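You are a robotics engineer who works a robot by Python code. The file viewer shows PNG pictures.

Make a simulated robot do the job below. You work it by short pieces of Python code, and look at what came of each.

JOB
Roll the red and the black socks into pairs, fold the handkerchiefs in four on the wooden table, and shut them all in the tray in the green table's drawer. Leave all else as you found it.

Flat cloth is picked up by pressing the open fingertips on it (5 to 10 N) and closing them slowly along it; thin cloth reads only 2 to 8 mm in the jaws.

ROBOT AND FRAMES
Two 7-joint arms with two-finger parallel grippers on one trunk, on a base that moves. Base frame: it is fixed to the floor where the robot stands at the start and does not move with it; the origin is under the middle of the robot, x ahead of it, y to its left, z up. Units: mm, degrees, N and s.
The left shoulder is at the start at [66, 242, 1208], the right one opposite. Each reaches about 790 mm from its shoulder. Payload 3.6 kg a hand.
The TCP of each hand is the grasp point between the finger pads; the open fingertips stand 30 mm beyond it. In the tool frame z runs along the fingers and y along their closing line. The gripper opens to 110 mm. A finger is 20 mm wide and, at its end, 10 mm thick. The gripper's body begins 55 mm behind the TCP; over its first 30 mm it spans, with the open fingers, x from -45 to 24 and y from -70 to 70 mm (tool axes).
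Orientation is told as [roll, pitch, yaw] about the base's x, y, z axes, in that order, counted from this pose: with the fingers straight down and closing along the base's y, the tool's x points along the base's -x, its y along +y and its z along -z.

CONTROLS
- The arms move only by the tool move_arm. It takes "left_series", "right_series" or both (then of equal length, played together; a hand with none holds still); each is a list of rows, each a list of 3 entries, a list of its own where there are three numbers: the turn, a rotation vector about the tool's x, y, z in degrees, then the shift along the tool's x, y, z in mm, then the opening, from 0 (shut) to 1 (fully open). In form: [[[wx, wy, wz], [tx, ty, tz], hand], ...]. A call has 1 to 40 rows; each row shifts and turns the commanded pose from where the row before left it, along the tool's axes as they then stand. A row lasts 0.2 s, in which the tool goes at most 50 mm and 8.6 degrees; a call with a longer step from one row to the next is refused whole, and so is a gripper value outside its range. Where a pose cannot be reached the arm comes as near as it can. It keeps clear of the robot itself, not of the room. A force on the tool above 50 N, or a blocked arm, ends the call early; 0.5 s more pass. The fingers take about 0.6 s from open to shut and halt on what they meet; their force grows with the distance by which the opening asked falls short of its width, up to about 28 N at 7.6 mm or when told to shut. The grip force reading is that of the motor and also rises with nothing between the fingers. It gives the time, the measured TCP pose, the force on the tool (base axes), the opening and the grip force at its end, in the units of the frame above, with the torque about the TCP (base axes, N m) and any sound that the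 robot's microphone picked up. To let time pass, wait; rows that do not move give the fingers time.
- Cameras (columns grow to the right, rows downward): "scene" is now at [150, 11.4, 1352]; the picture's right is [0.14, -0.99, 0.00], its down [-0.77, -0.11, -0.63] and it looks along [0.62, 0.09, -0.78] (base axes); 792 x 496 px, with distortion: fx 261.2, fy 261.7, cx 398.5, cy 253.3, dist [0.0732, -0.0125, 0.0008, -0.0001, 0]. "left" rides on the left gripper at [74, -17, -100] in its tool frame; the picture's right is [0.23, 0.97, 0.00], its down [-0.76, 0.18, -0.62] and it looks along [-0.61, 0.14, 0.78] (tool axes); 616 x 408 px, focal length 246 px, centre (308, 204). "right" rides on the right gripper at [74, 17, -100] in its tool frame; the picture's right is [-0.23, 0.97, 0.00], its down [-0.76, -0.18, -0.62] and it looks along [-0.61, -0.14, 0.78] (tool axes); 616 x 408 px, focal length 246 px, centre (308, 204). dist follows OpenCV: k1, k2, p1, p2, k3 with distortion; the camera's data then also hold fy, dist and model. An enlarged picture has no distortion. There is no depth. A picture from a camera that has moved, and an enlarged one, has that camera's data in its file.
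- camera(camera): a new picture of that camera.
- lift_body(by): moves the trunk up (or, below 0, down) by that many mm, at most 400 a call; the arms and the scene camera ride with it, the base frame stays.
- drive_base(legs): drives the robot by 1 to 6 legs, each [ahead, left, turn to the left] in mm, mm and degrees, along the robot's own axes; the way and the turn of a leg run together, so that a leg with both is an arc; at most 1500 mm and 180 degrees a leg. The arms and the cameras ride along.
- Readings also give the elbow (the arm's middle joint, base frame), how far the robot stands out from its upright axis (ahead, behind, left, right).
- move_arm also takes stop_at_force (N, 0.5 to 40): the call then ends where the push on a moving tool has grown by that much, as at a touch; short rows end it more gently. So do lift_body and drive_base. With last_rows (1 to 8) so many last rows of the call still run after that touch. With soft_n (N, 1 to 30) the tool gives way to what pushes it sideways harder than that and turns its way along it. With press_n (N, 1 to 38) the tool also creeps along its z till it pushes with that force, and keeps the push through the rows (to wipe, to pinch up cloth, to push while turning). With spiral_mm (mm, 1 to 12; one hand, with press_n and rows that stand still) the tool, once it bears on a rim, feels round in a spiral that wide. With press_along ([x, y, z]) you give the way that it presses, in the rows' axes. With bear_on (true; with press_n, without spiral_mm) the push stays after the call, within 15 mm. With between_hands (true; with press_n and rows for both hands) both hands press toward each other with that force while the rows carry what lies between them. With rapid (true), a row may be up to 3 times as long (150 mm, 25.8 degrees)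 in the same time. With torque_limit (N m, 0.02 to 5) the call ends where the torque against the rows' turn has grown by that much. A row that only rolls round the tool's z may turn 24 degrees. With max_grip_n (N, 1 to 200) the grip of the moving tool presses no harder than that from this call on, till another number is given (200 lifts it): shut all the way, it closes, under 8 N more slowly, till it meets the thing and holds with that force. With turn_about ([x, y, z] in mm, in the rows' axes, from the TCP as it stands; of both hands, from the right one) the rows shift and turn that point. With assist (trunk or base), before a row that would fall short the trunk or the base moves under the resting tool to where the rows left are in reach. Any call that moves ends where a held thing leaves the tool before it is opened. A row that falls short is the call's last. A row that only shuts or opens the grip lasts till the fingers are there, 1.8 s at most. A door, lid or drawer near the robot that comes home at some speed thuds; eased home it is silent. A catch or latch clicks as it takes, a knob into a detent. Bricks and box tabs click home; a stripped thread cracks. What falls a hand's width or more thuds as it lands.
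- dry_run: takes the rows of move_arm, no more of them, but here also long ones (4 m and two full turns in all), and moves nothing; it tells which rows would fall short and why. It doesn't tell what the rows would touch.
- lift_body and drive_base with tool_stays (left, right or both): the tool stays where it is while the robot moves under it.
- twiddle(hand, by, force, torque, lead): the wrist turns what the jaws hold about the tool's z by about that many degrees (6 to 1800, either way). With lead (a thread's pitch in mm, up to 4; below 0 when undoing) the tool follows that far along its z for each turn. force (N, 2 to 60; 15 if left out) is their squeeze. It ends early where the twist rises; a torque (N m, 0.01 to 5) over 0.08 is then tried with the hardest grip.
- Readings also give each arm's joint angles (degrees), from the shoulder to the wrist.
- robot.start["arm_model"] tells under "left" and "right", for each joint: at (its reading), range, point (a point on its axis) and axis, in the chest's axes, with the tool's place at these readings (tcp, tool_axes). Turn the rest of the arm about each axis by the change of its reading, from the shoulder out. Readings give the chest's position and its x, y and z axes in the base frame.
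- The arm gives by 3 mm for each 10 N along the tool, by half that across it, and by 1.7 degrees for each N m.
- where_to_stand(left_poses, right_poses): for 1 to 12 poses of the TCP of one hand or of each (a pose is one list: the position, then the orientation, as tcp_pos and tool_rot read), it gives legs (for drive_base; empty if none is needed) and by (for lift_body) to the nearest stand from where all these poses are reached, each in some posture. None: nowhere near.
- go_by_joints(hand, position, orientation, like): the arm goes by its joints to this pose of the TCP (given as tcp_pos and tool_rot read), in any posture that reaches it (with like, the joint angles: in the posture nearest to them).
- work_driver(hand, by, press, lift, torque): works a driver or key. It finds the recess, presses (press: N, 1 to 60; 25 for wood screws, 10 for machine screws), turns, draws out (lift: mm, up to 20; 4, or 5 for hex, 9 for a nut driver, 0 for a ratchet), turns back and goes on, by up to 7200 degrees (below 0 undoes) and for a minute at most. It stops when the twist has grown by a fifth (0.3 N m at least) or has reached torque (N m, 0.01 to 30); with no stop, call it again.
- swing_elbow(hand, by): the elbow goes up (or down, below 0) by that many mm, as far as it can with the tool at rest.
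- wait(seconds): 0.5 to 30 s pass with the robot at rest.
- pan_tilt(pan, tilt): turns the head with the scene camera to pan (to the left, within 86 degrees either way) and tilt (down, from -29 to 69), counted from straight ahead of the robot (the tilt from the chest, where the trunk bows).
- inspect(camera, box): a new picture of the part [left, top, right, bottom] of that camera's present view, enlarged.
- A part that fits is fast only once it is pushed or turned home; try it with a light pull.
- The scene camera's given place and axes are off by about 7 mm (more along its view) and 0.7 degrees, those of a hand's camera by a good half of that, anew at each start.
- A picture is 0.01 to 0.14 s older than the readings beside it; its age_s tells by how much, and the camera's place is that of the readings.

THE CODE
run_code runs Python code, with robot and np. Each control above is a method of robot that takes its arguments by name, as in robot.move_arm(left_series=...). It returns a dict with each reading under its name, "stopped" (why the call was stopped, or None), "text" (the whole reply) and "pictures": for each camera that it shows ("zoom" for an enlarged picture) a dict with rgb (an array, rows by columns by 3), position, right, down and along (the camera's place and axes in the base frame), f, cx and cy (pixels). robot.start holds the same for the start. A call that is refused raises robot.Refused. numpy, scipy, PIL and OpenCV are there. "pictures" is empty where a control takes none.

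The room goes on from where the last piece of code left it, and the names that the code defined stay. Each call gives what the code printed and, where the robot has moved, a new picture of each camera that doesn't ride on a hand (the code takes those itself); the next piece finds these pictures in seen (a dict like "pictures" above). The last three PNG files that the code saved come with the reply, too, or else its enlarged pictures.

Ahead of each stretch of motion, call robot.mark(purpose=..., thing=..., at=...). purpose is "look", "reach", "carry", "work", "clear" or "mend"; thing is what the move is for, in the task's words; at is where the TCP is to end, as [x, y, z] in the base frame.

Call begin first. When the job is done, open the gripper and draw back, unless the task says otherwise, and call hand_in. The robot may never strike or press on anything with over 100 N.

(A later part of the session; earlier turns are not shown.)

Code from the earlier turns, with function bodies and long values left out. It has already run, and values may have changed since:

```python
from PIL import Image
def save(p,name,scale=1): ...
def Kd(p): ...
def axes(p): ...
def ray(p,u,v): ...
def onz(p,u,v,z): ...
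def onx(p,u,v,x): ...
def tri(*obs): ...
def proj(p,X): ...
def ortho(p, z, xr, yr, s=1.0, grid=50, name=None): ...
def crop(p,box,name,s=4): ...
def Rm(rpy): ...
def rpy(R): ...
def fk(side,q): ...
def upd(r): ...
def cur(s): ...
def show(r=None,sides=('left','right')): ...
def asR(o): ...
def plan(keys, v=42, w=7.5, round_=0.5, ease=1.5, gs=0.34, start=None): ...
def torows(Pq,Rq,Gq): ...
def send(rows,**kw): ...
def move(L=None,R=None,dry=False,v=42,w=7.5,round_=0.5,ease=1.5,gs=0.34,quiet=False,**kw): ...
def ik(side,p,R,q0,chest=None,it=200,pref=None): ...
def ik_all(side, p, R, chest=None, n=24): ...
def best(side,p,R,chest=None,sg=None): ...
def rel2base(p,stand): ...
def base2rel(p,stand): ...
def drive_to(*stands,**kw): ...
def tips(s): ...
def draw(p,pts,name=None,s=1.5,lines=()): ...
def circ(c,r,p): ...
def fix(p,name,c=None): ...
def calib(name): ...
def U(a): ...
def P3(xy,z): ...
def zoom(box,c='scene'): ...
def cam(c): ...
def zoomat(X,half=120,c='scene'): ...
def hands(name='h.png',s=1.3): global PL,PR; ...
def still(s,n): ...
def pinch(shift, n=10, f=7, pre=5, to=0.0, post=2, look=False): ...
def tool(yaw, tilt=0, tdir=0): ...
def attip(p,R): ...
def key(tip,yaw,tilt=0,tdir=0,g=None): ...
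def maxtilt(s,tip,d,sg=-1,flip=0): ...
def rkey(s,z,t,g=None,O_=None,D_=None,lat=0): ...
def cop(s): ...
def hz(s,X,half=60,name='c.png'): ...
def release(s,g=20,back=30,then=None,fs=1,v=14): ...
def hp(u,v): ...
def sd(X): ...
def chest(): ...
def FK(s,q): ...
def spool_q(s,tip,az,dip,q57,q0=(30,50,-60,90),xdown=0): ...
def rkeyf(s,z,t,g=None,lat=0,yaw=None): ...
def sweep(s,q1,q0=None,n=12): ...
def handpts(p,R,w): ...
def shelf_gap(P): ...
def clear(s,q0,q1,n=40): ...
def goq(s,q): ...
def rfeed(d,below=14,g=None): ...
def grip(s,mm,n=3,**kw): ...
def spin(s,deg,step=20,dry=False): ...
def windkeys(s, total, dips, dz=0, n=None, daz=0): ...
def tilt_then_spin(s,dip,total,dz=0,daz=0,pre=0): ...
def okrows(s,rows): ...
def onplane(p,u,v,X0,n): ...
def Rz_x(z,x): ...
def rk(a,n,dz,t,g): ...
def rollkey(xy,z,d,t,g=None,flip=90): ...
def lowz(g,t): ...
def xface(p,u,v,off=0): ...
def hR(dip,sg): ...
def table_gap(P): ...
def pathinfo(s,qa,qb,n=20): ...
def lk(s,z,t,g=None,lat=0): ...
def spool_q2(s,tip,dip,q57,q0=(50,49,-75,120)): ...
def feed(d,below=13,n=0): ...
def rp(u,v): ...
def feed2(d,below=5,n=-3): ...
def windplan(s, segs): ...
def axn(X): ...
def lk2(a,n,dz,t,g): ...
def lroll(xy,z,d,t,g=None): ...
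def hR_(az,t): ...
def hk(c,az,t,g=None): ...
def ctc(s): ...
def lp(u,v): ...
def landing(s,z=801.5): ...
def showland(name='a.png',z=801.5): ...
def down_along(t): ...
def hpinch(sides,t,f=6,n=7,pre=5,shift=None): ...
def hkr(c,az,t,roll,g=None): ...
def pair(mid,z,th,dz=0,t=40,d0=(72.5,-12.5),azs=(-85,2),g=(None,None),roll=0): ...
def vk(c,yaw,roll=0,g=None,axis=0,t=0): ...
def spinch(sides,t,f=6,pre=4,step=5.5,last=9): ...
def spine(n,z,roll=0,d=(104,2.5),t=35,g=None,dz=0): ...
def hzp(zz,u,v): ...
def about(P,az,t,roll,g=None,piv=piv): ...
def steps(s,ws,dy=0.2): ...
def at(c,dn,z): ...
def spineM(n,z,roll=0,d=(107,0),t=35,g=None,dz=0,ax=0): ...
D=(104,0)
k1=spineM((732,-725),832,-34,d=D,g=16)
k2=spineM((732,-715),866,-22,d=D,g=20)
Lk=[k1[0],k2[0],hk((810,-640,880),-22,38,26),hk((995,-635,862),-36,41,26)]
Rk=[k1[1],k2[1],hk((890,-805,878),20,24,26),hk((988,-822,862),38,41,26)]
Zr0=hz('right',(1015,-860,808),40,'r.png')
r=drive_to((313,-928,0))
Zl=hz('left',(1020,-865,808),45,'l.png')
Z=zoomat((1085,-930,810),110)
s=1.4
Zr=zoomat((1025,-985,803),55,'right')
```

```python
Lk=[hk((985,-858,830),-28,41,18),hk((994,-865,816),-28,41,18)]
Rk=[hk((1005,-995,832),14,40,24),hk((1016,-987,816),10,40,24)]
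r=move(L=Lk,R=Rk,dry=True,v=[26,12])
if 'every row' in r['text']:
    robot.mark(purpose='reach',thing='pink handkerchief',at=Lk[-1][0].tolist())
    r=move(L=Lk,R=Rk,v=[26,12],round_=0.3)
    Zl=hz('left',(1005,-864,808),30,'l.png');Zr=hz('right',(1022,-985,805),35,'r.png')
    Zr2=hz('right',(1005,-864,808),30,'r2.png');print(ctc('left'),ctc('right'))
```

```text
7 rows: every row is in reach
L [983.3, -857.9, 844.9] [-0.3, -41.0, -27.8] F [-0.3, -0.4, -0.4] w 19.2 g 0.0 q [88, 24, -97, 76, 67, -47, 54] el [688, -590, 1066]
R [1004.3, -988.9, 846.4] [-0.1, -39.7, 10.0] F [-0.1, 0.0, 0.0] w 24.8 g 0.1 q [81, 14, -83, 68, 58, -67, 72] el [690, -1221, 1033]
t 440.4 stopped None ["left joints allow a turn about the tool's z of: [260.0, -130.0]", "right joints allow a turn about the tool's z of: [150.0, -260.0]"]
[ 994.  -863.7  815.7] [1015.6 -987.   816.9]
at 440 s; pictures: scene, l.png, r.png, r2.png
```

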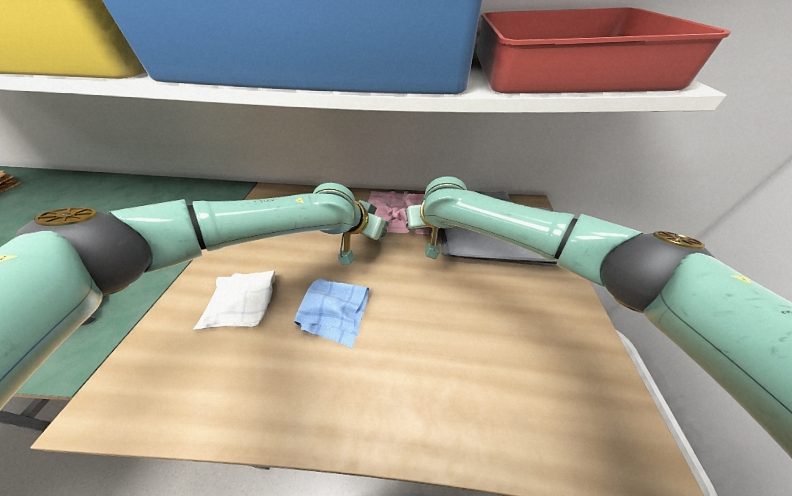

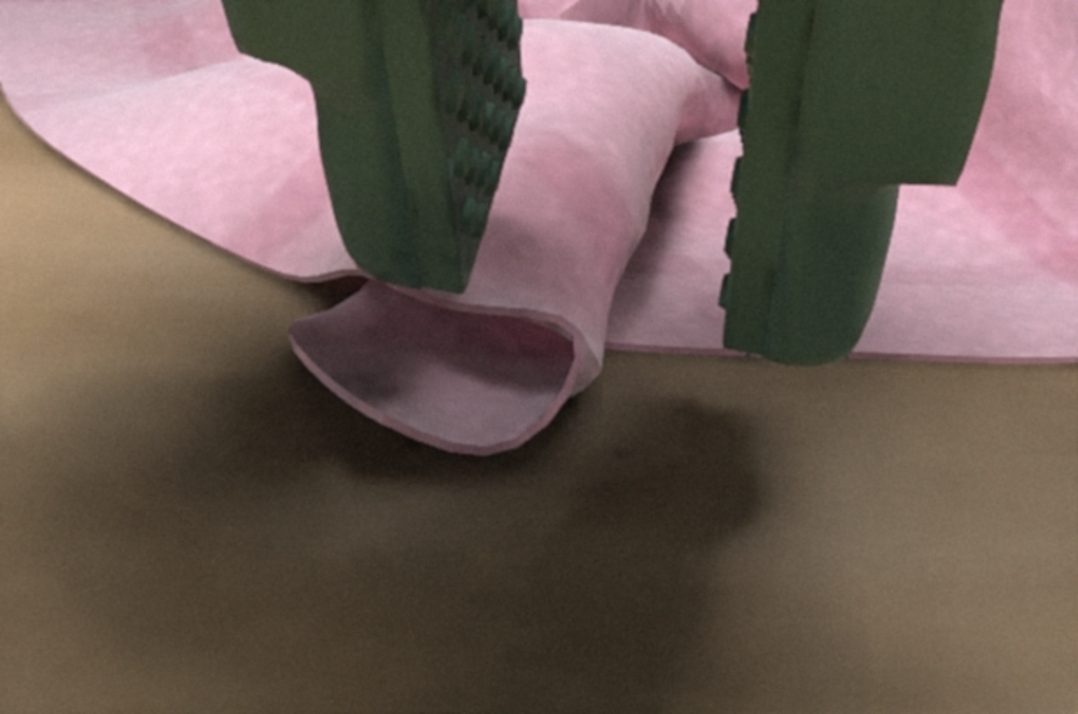

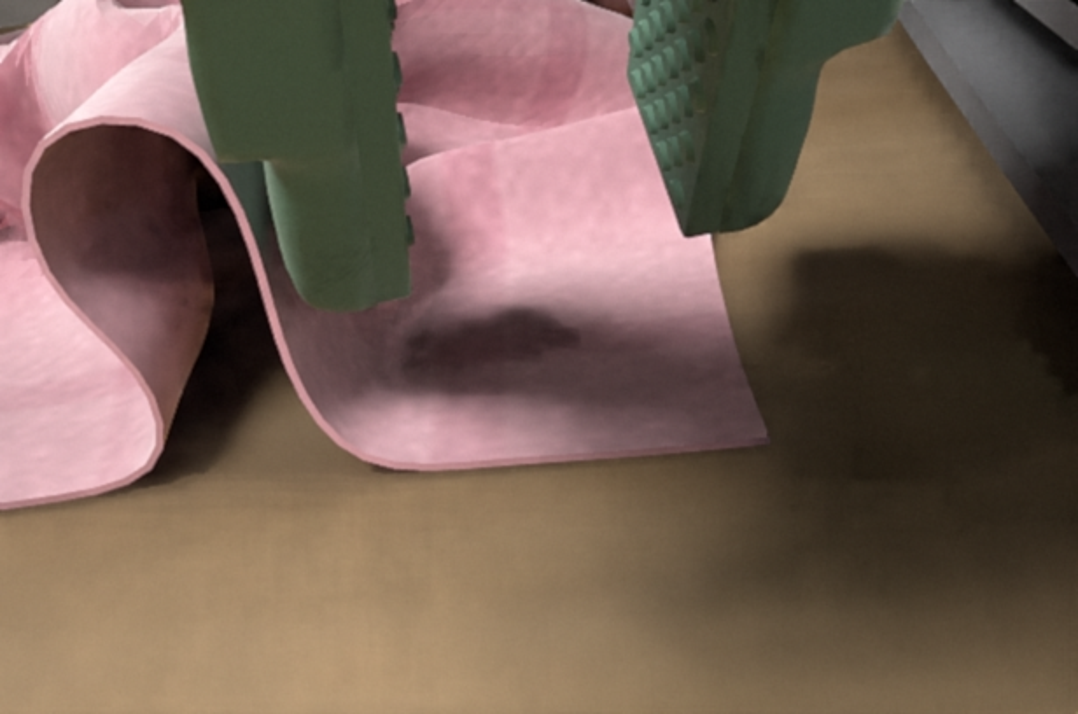

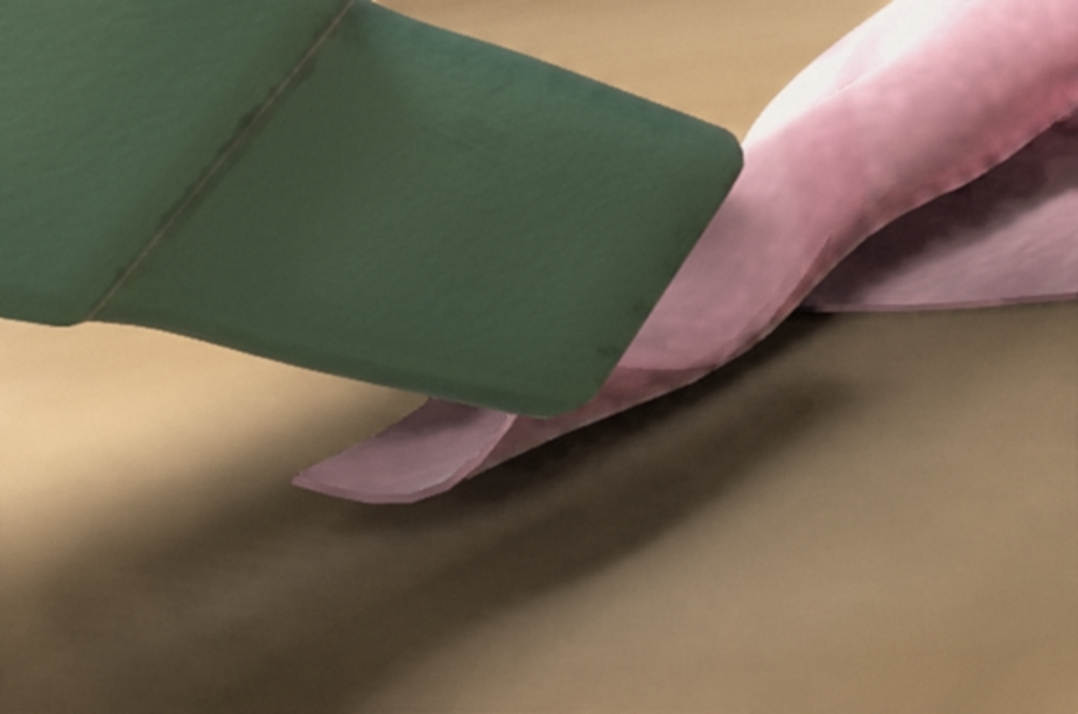

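```python
print('tip',tri(hzp(Zl,290,330),hzp(Zr2,293,481)))
print('bottom',tri(hzp(Zl,480,453),hzp(Zr2,410,502)))
print('wall',tri(hzp(Zl,577,345),hzp(Zr2,515,415)))
print('R corner',onz(*hzp(Zr,768,440),801.5),onz(*hzp(Zr,400,467),801.5),onz(*hzp(Zr,722,300),802))
```

```text
tip (array([1003.3, -843.5,  805.7]), [4.7, 4.7])
bottom (array([ 997.7, -858. ,  801.9]), [1.0, 1.0])
wall (array([1000.5, -866.3,  808.3]), [2.4, 2.4])
R corner [ 1007.8 -1004.6   801.5] [1010.9 -971.5  801.5] [ 1034.7 -1004.9   802. ]
at 440 s; pictures: none, as the robot has not moved
```

```python
r=move(L=[hk((998,-866,809),-28,41,19),hk((1001,-867,803.5),-28,41,19)],R=[hk((1020,-986,810),8,40,24),hk((1022,-986,803.5),8,40,24)],v=8)
Zl=hz('left',(1003,-864,806),30,'l0.png')
rowsL=still('left',3)+[[[0,0,0],[0,dy,0],w/110] for dy,w in((1.7,15.5),(1.7,12),(1.7,8.5),(1.7,5),(2.0,0),(0,0),(0,0),(0,0))]
rowsR=still('right',3)+steps('right',[20.5,17,13.5,10,6,0,0,0])
r=send({'left':rowsL,'right':rowsR},press_n=8,press_along=down_along(40.5));show(r)
Zl=hz('left',ctc('left'),30,'l.png');Zr=hz('right',ctc('right'),30,'r.png');print(ctc('left'),ctc('right'))
```

```text
L [990.2, -861.2, 833.2] [0.3, -40.8, -28.2] F [-0.4, -0.3, 1.7] w 19.2 g 0.3 q [87, 21, -97, 72, 67, -46, 52] el [690, -601, 1059]
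R [1010.5, -988.0, 832.8] [-0.2, -40.2, 8.3] F [-0.4, -0.1, 2.2] w 23.8 g 0.2 q [80, 12, -84, 63, 56, -65, 73] el [689, -1209, 1026]
t 442.3 stopped None ["left joints allow a turn about the tool's z of: [250.0, -170.0]", "right joints allow a turn about the tool's z of: [150.0, -260.0]"]
L [993.3, -854.4, 833.1] [-0.2, -41.4, -28.0] F [-1.4, -1.9, 8.0] w 1.5 g 28.0 q [86, 22, -97, 71, 67, -44, 50] el [688, -597, 1057]
R [1009.8, -987.3, 832.3] [0.0, -40.6, 8.2] F [0.4, 0.5, 8.0] w 0.0 g 19.7 q [80, 12, -84, 63, 55, -64, 73] el [689, -1209, 1025]
t 444.9 stopped None ["left joints allow a turn about the tool's z of: [250.0, -180.0]", "right joints allow a turn about the tool's z of: [150.0, -260.0]"]
[1004.1 -860.3  804. ] [1021.6 -985.6  803. ]
at 445 s; pictures: scene, l0.png, l.png, r.png
```

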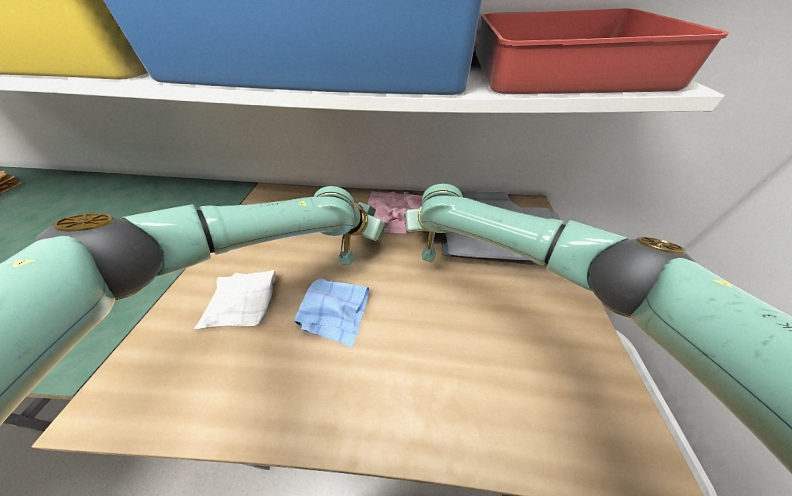

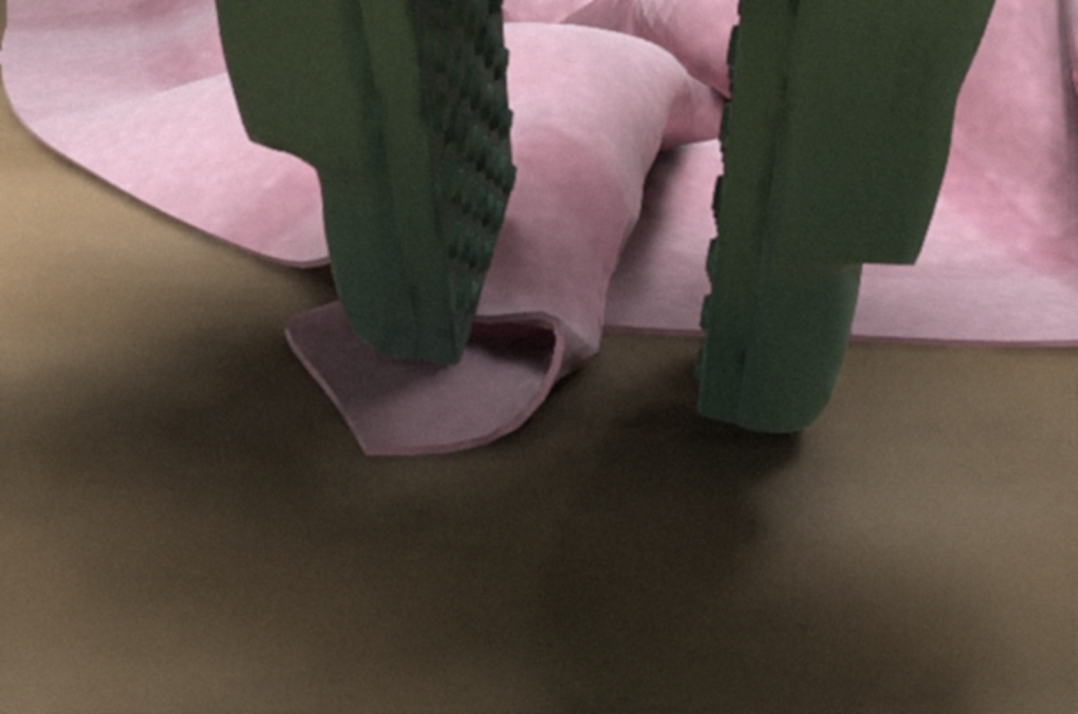

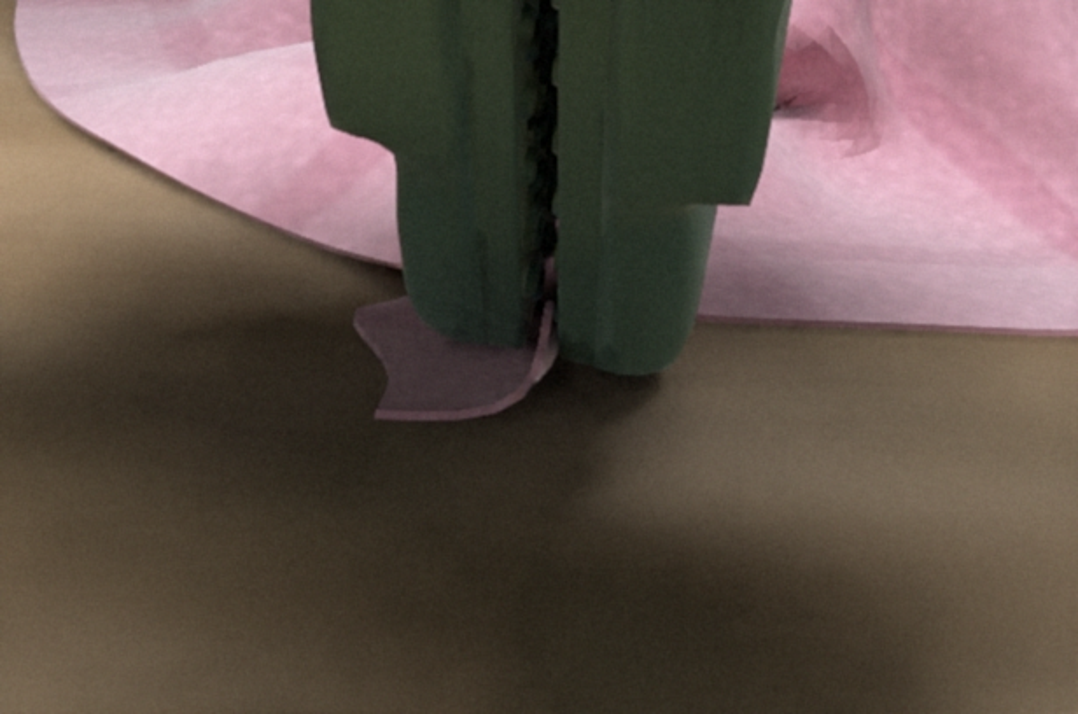

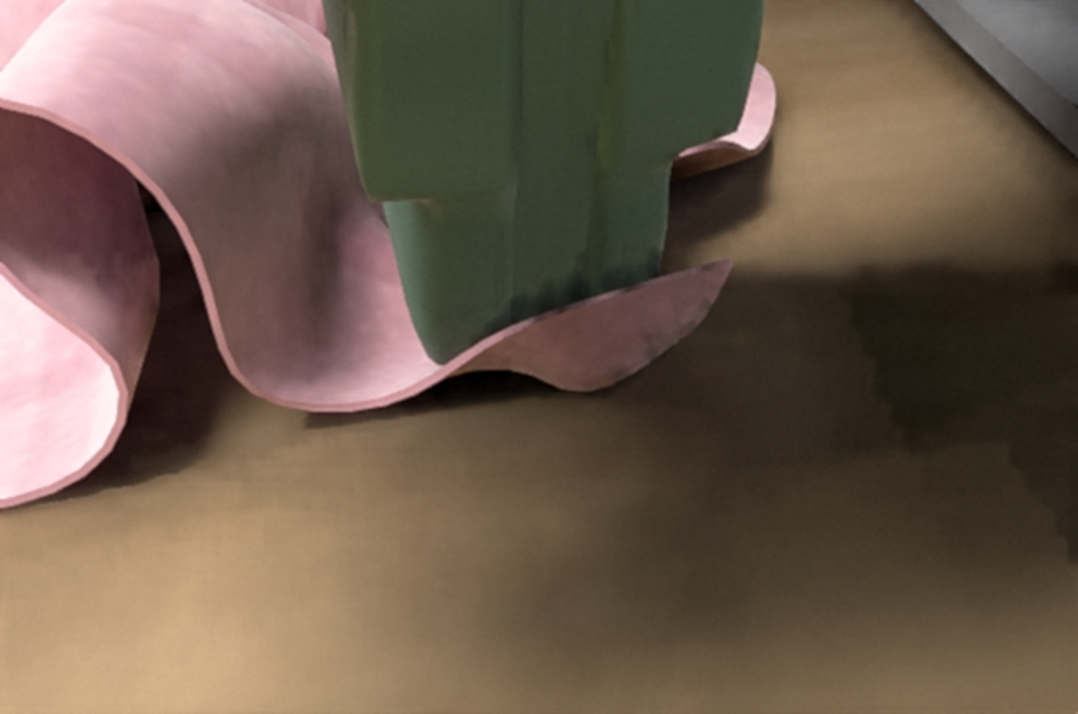

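```python
robot.mark(purpose='mend',thing='pink handkerchief',at=hk((972,-800,830),-35,41)[0].tolist())
r=move(L=[hk((1000,-852,822),-30,41),hk((975,-802,828),-36,41)],v=16)
r=move(R=[hk((1021,-986,812),8,40,6),hk((1012,-988,822),16,40,34)],v=10,gs=0.2)
Zr=zoomat((1022,-980,803),50,'right');ortho(Zr,802,(980,1070),(-1030,-920),s=7,grid=10,name='o.png')
Image.fromarray(Zr['rgb'][::-1,::-1]).resize((1078,714)).save('r.png');hands('h.png')
```

```text
L [966.6, -794.4, 853.5] [0.6, -40.6, -36.1] F [-0.4, -0.8, -0.3] w 1.5 g 28.4 q [89, 35, -97, 83, 77, -43, 34] el [663, -531, 1075]
t 447.2 stopped None ["left joints allow a turn about the tool's z of: [230.0, -140.0]"]
R [1001.6, -991.3, 847.8] [-0.1, -39.9, 16.0] F [0.1, 0.0, -0.3] w 33.5 g 0.1 q [81, 17, -83, 70, 60, -63, 64] el [687, -1234, 1032]
t 448.5 stopped None ["right joints allow a turn about the tool's z of: [160.0, -260.0]"]
at 448 s; pictures: scene, o.png, r.png, h.png
```

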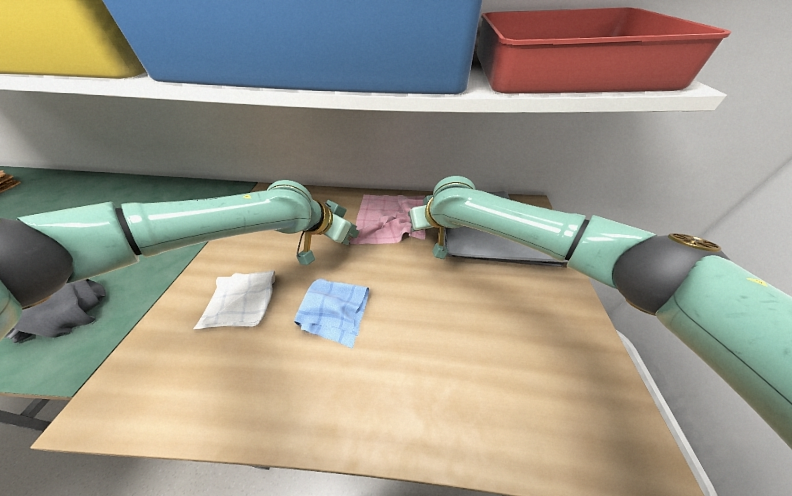

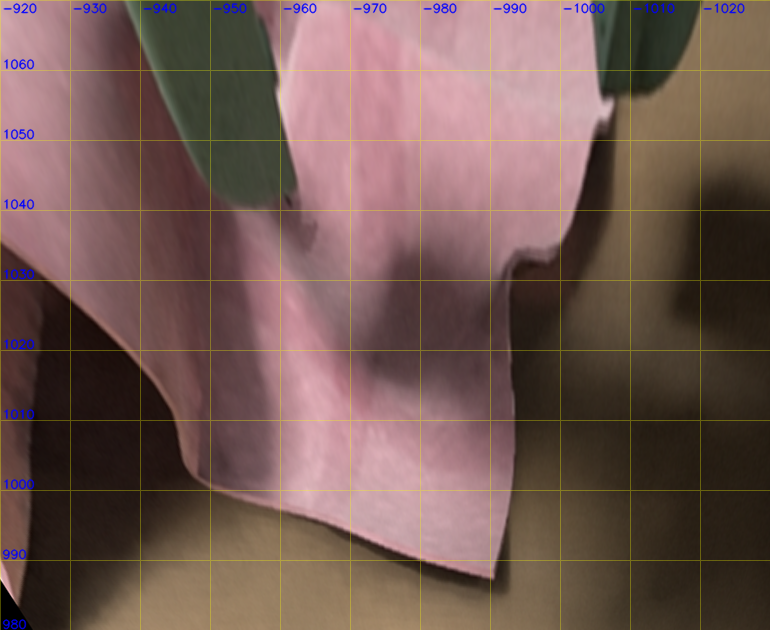

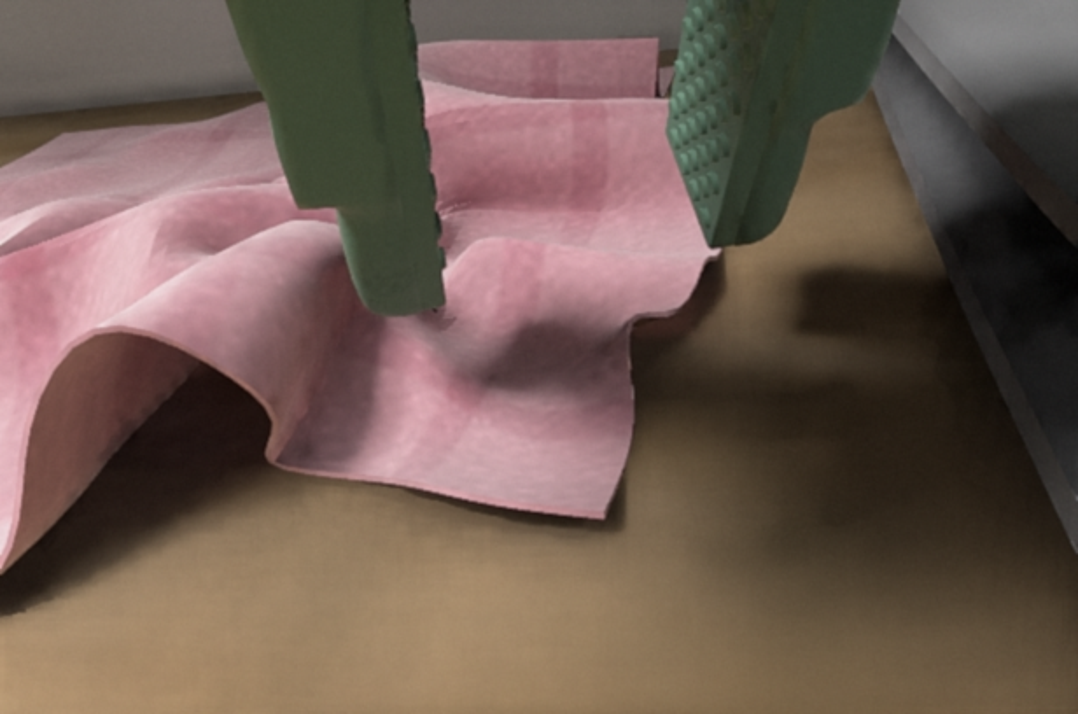

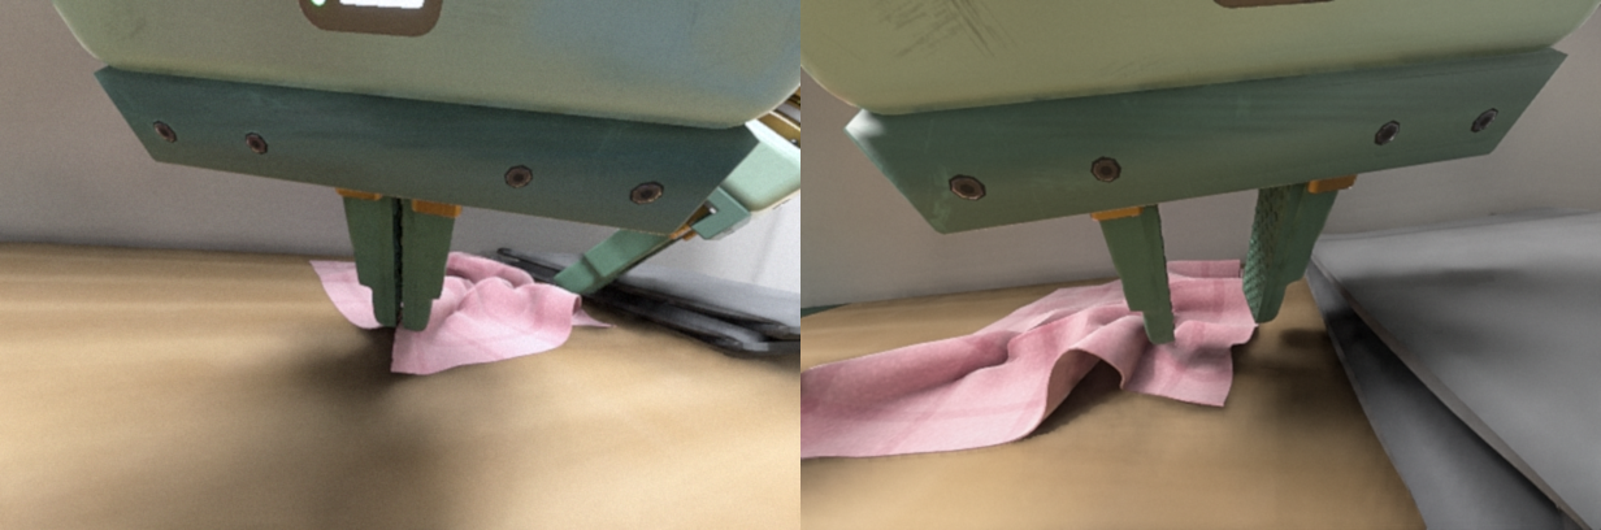

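```python
robot.mark(purpose='mend',thing='pink handkerchief',at=hk((1007,-970,803),5,40)[0].tolist())
r=move(R=[hk((1004,-975,819),8,40,33),hk((1007,-970,811),5,40,33),hk((1007,-970,803.5),5,40,33)],v=10)
r=send({'right':still('right',3)+steps('right',[29,25,21,17,13,9,5,0,0,0])},press_n=7,press_along=down_along(40));show(r,('right',))
Zr=hz('right',ctc('right'),30,'r.png');print(ctc('left'),ctc('right'))
```

```text
R [995.9, -971.9, 832.7] [0.3, -39.9, 4.7] F [0.2, -0.2, 0.4] w 33.5 g 0.1 q [79, 11, -82, 66, 54, -71, 81] el [688, -1201, 1021]
t 449.8 stopped None ["right joints allow a turn about the tool's z of: [140.0, -270.0]"]
R [995.4, -970.5, 832.3] [0.7, -40.2, 4.4] F [1.0, 0.8, 6.6] w 1.8 g 27.7 q [78, 11, -82, 66, 53, -71, 81] el [687, -1201, 1019]
t 454.1 stopped None ["right joints allow a turn about the tool's z of: [140.0, -270.0]"]
[ 976.4 -800.9  823.7] [1007.1 -969.2  802.9]
at 454 s; pictures: scene, r.png
```

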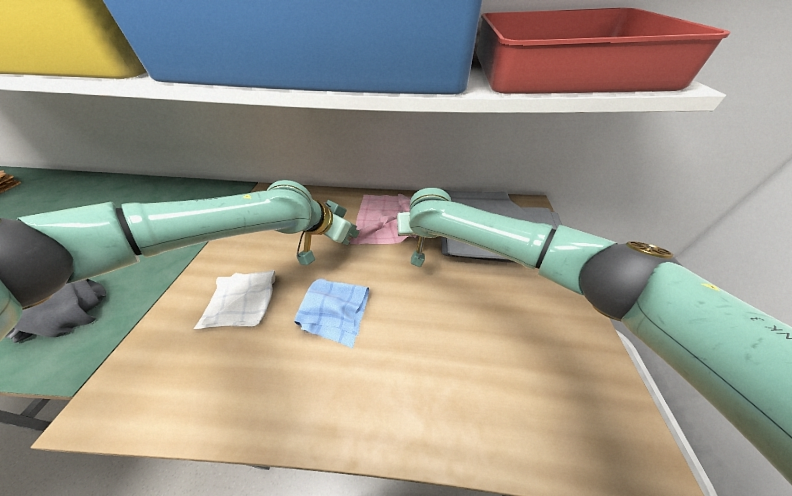

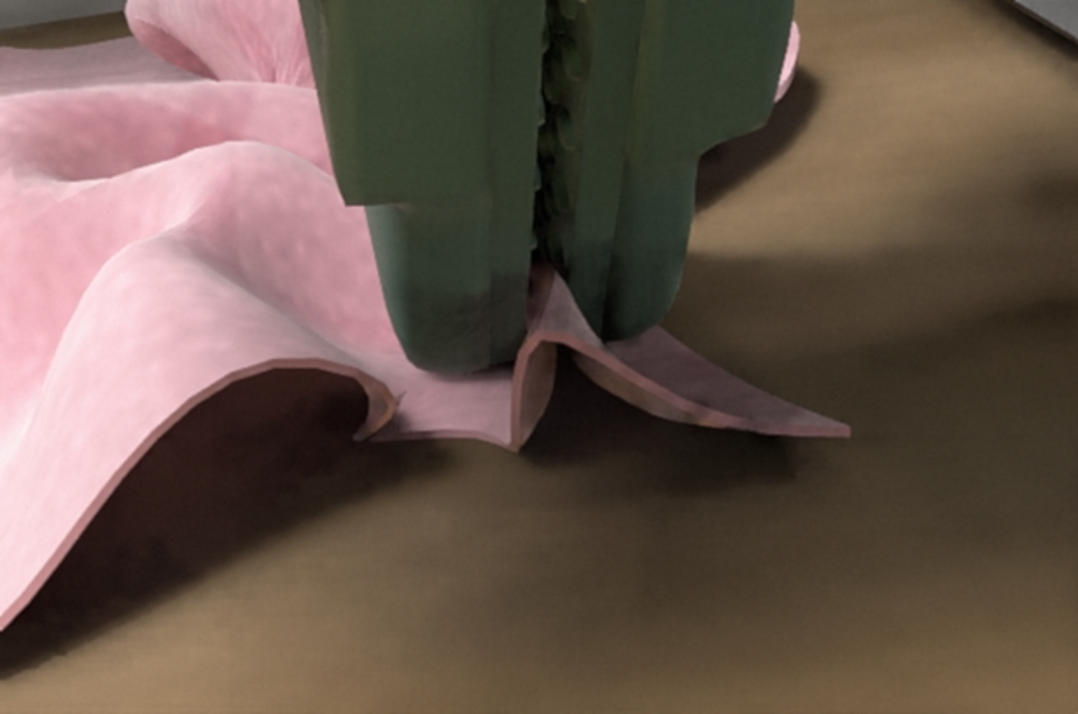

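```python
Lk=[hk((968,-803,832),-36,41),hk((895,-825,925),-38,40),hk((845,-868,1008),-42,35),hk((785,-910,1058),-44,29),hk((730,-925,1048),-44,27)]
Rk=[hk((995,-974,830),8,40),hk((900,-1005,925),22,40),hk((845,-1054,1008),34,35),hk((785,-1100,1058),42,29),hk((730,-1117,1048),44,27)]
r=move(L=Lk,R=Rk,dry=True,v=30)
if 'every row' in r['text']:
    robot.mark(purpose='carry',thing='pink handkerchief',at=Lk[-1][0].tolist())
    r=move(L=Lk,R=Rk,v=30)
    print(ctc('left'),ctc('right'))
    hands('h.png')
    Z=zoomat((740,-1020,930),135);save(Z,'z.png',1.4)
```

```text
16 rows: every row is in reach
L [726.7, -921.7, 1080.1] [-0.3, -27.0, -44.0] F [-0.2, -0.2, -0.3] w 1.5 g 28.1 q [128, 27, -93, 123, 116, -80, 78] el [660, -572, 1265]
R [728.2, -1119.9, 1078.1] [-0.2, -26.4, 44.2] F [-0.1, 0.0, 0.0] w 1.8 g 28.1 q [106, 62, -69, 134, 127, -100, 60] el [566, -1435, 1160]
t 458.4 stopped None ["left joints allow a turn about the tool's z of: [290.0, -130.0]", "right joints allow a turn about the tool's z of: [120.0, -270.0]"]
[ 730.  -925.1 1048.8] [  731.4 -1116.9  1046.8]
at 459 s; pictures: scene, h.png, z.png
```

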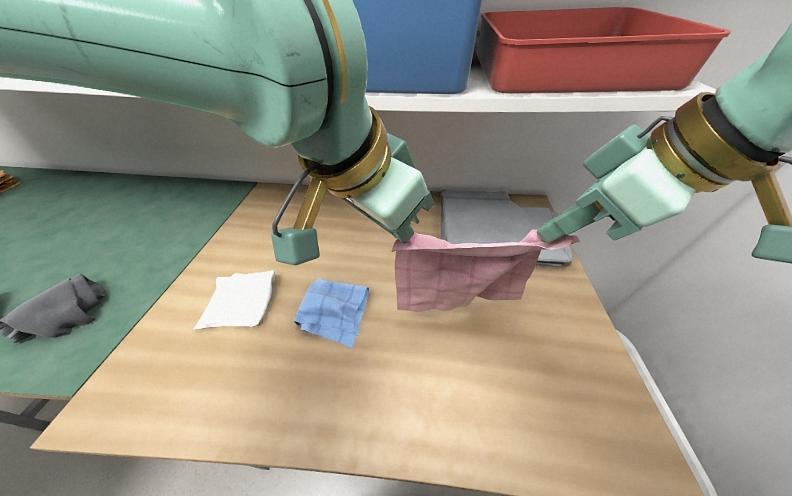

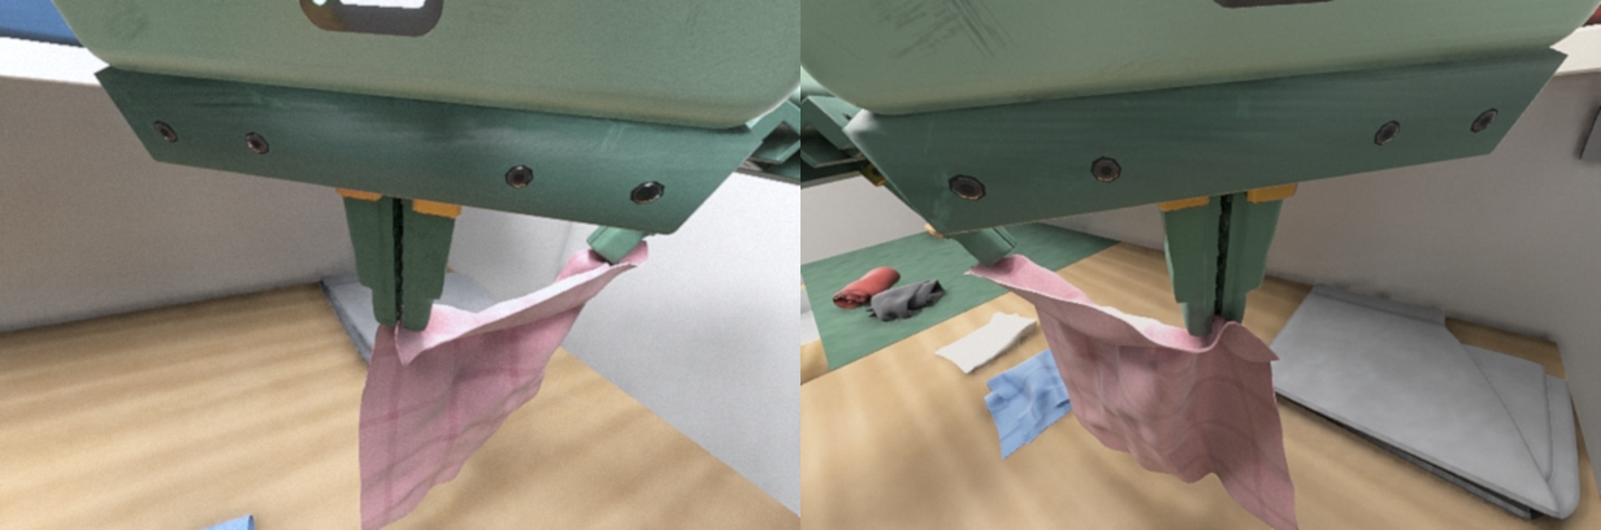

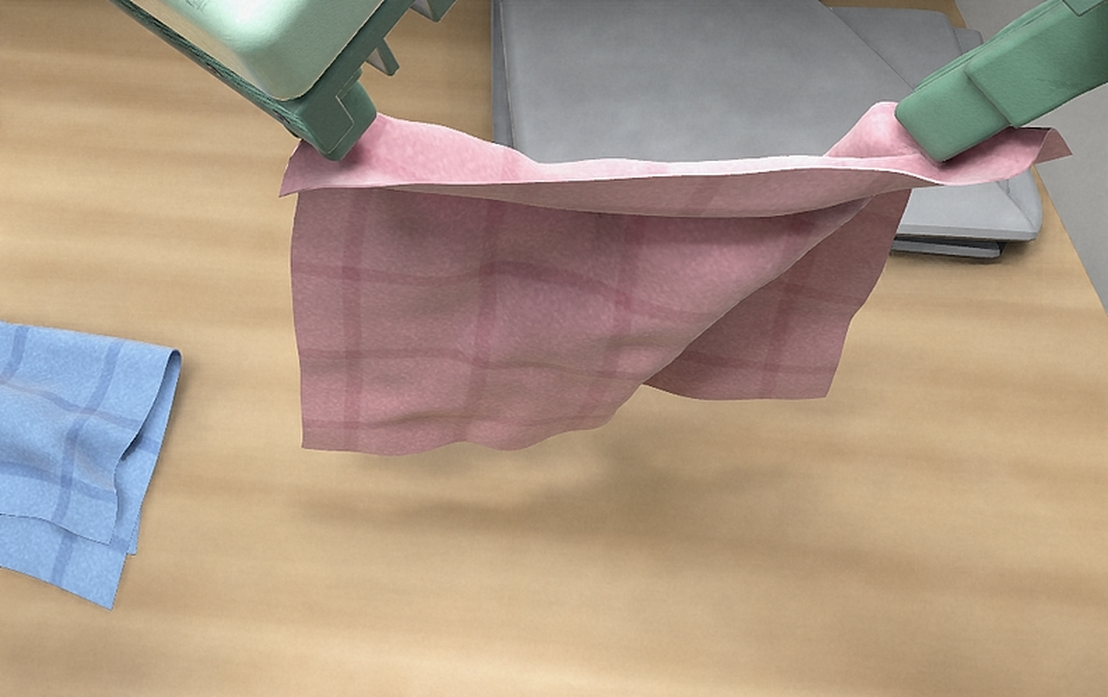

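```python
s=1.4
print('BL',tri((Z,302/s,447/s),rp(1088,428)),tri((Z,302/s,447/s),lp(362,528)))
print('BR',tri((Z,826/s,396/s),lp(537,393)))
print('TL',tri((Z,279/s,196/s),lp(404,364),rp(967,272)),'TR',tri((Z,1071/s,154/s),rp(1279,360)))
Zl=hz('left',(760,-1060,860),110,'l.png');Zr=hz('right',(760,-1040,870),110,'r.png')
```

```text
BL (array([ 760.6, -918.1,  827.2]), [1.4, 1.4]) (array([ 738. , -921.3,  870.3]), [4.4, 4.4])
BR (array([  756.7, -1141.6,   876.4]), [1.0, 1.0])
TL (array([ 716.5, -916.9, 1042.6]), [2.7, 2.6, 2.0]) TR (array([  726.5, -1147.1,  1049. ]), [0.6, 0.6])
at 461 s; pictures: l.png, r.png
```

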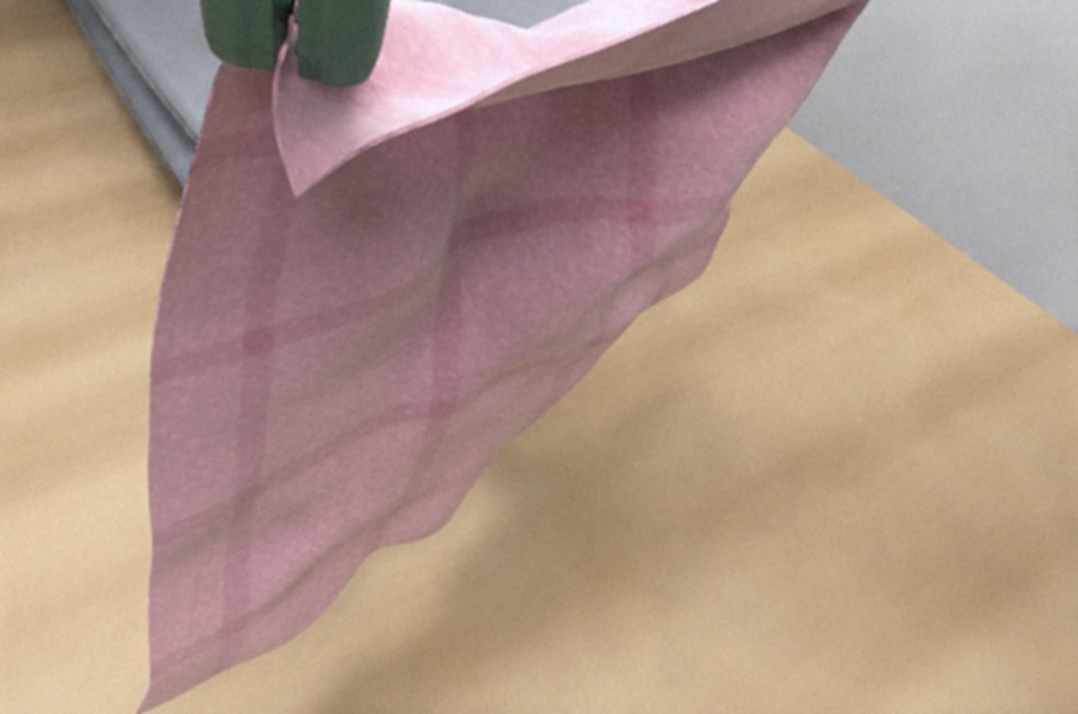

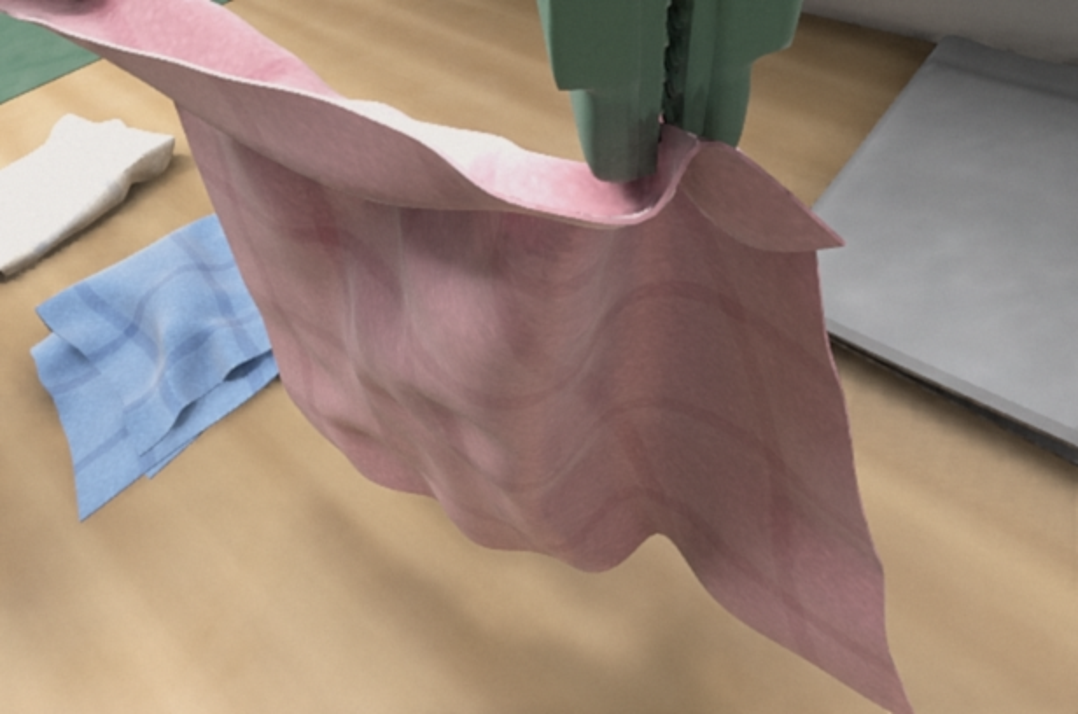

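```python
Lk=[hk((718,-926,1008),-44,28),hk((780,-926,972),-44,33),hk((838,-926,932),-44,37),hk((868,-926,895),-44,40)]
Rk=[hk((718,-1118,996),42,28),hk((780,-1118,960),36,33),hk((838,-1118,922),28,37),hk((868,-1118,888),22,40)]
r=move(L=Lk,R=Rk,dry=True,v=22)
if 'every row' in r['text']:
    robot.mark(purpose='work',thing='pink handkerchief',at=Lk[-1][0].tolist())
    r=move(L=Lk,R=Rk,v=22)
    print(ctc('left'),ctc('right'))
    hands('h.png')
    Z=zoomat((820,-1025,820),125);ortho(Z,802,(720,920),(-1195,-865),s=3.2,grid=20,name='o2.png')
```

```text
13 rows: every row is in reach
L [859.6, -917.6, 924.8] [0.1, -39.8, -44.2] F [-0.4, -0.4, -0.2] w 1.5 g 27.9 q [98, 29, -99, 107, 73, -58, 62] el [685, -561, 1118]
R [857.8, -1121.9, 917.2] [0.1, -40.1, 22.2] F [-0.3, 0.3, -0.1] w 1.8 g 27.8 q [76, 55, -74, 120, 68, -74, 67] el [585, -1410, 1057]
t 464.4 stopped None ["left joints allow a turn about the tool's z of: [280.0, -120.0]", "right joints allow a turn about the tool's z of: [110.0, -250.0]"]
[ 867.9 -925.6  895.4] [  868.6 -1117.4   887.8]
at 465 s; pictures: scene, h.png, o2.png
```

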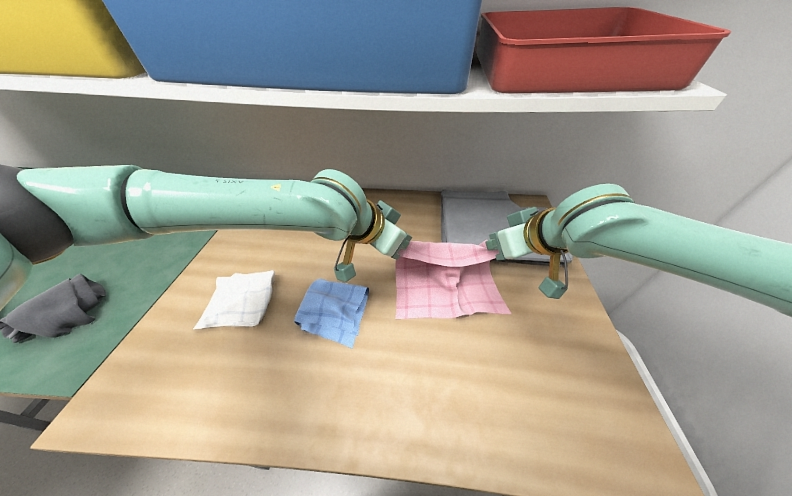

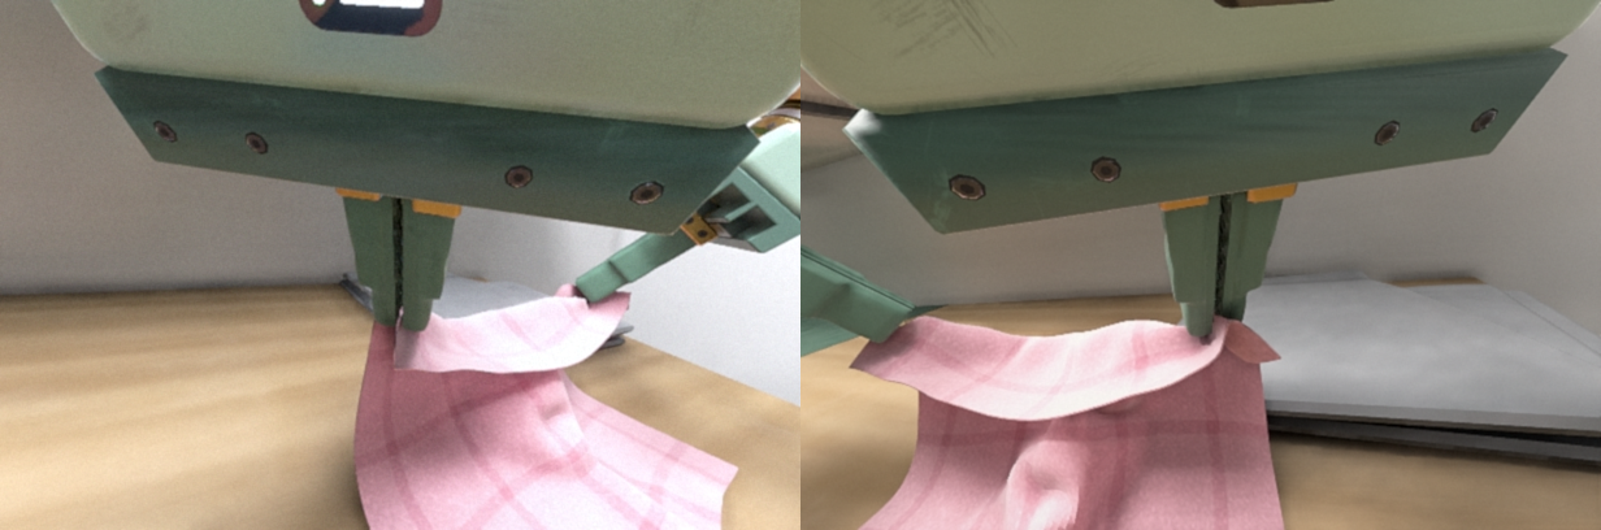

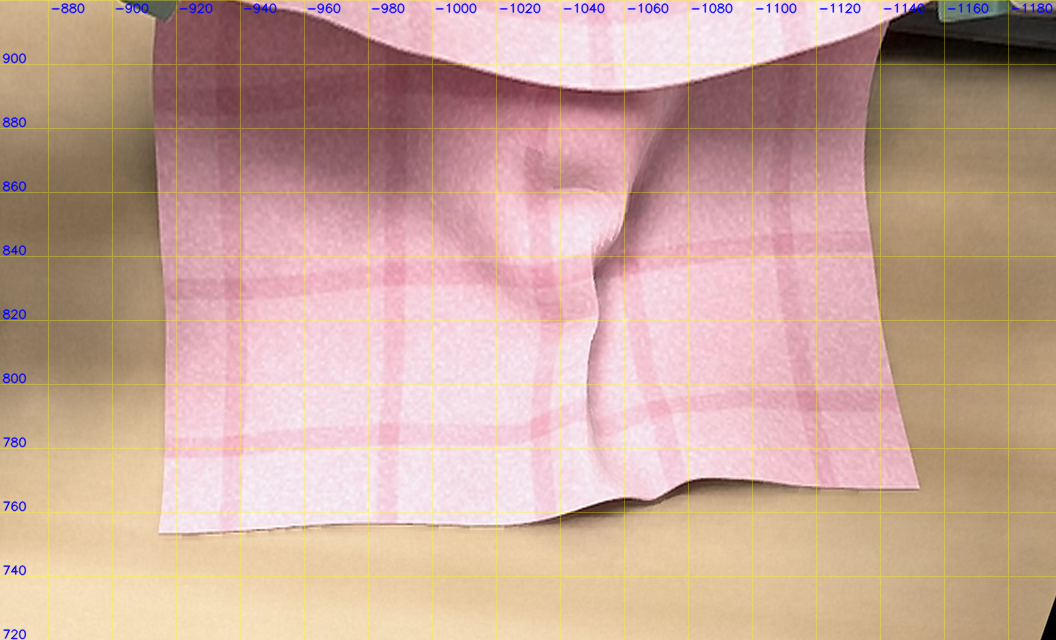

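```python
Lk=[hk((866,-924,872),-44,40),hk((825,-923,848),-44,41),hk((779,-922,829),-44,41),hk((786,-922,808),-44,41)]
Rk=[hk((872,-1121,870),22,40),hk((836,-1123,848),20,41),hk((791,-1123,829),18,41),hk((798,-1123,808),18,41)]
r=move(L=Lk,R=Rk,dry=True,v=18)
if 'every row' in r['text']:
    robot.mark(purpose='work',thing='pink handkerchief',at=Lk[-1][0].tolist())
    r=move(L=Lk,R=Rk,v=18)
    print(ctc('left'),ctc('right'))
    hands('h.png')
    Z=zoomat((820,-1030,810),115);ortho(Z,803,(720,920),(-1195,-865),s=3.2,grid=20,name='o2.png')
```

```text
10 rows: every row is in reach
L [777.5, -913.7, 837.5] [-0.1, -41.2, -44.0] F [-0.3, -0.5, 0.1] w 1.5 g 27.9 q [84, 32, -102, 119, 47, -63, 79] el [664, -546, 1046]
R [786.3, -1125.5, 836.9] [0.2, -41.1, 17.4] F [0.1, 0.0, 0.4] w 1.8 g 28.7 q [61, 59, -79, 129, 44, -73, 84] el [545, -1423, 1021]
t 467.6 stopped None ["left joints allow a turn about the tool's z of: [310.0, -150.0]", "right joints allow a turn about the tool's z of: [150.0, -290.0]"]
[ 786.3 -922.2  808.3] [  797.9 -1121.8   807.7]
at 468 s; pictures: scene, h.png, o2.png
```

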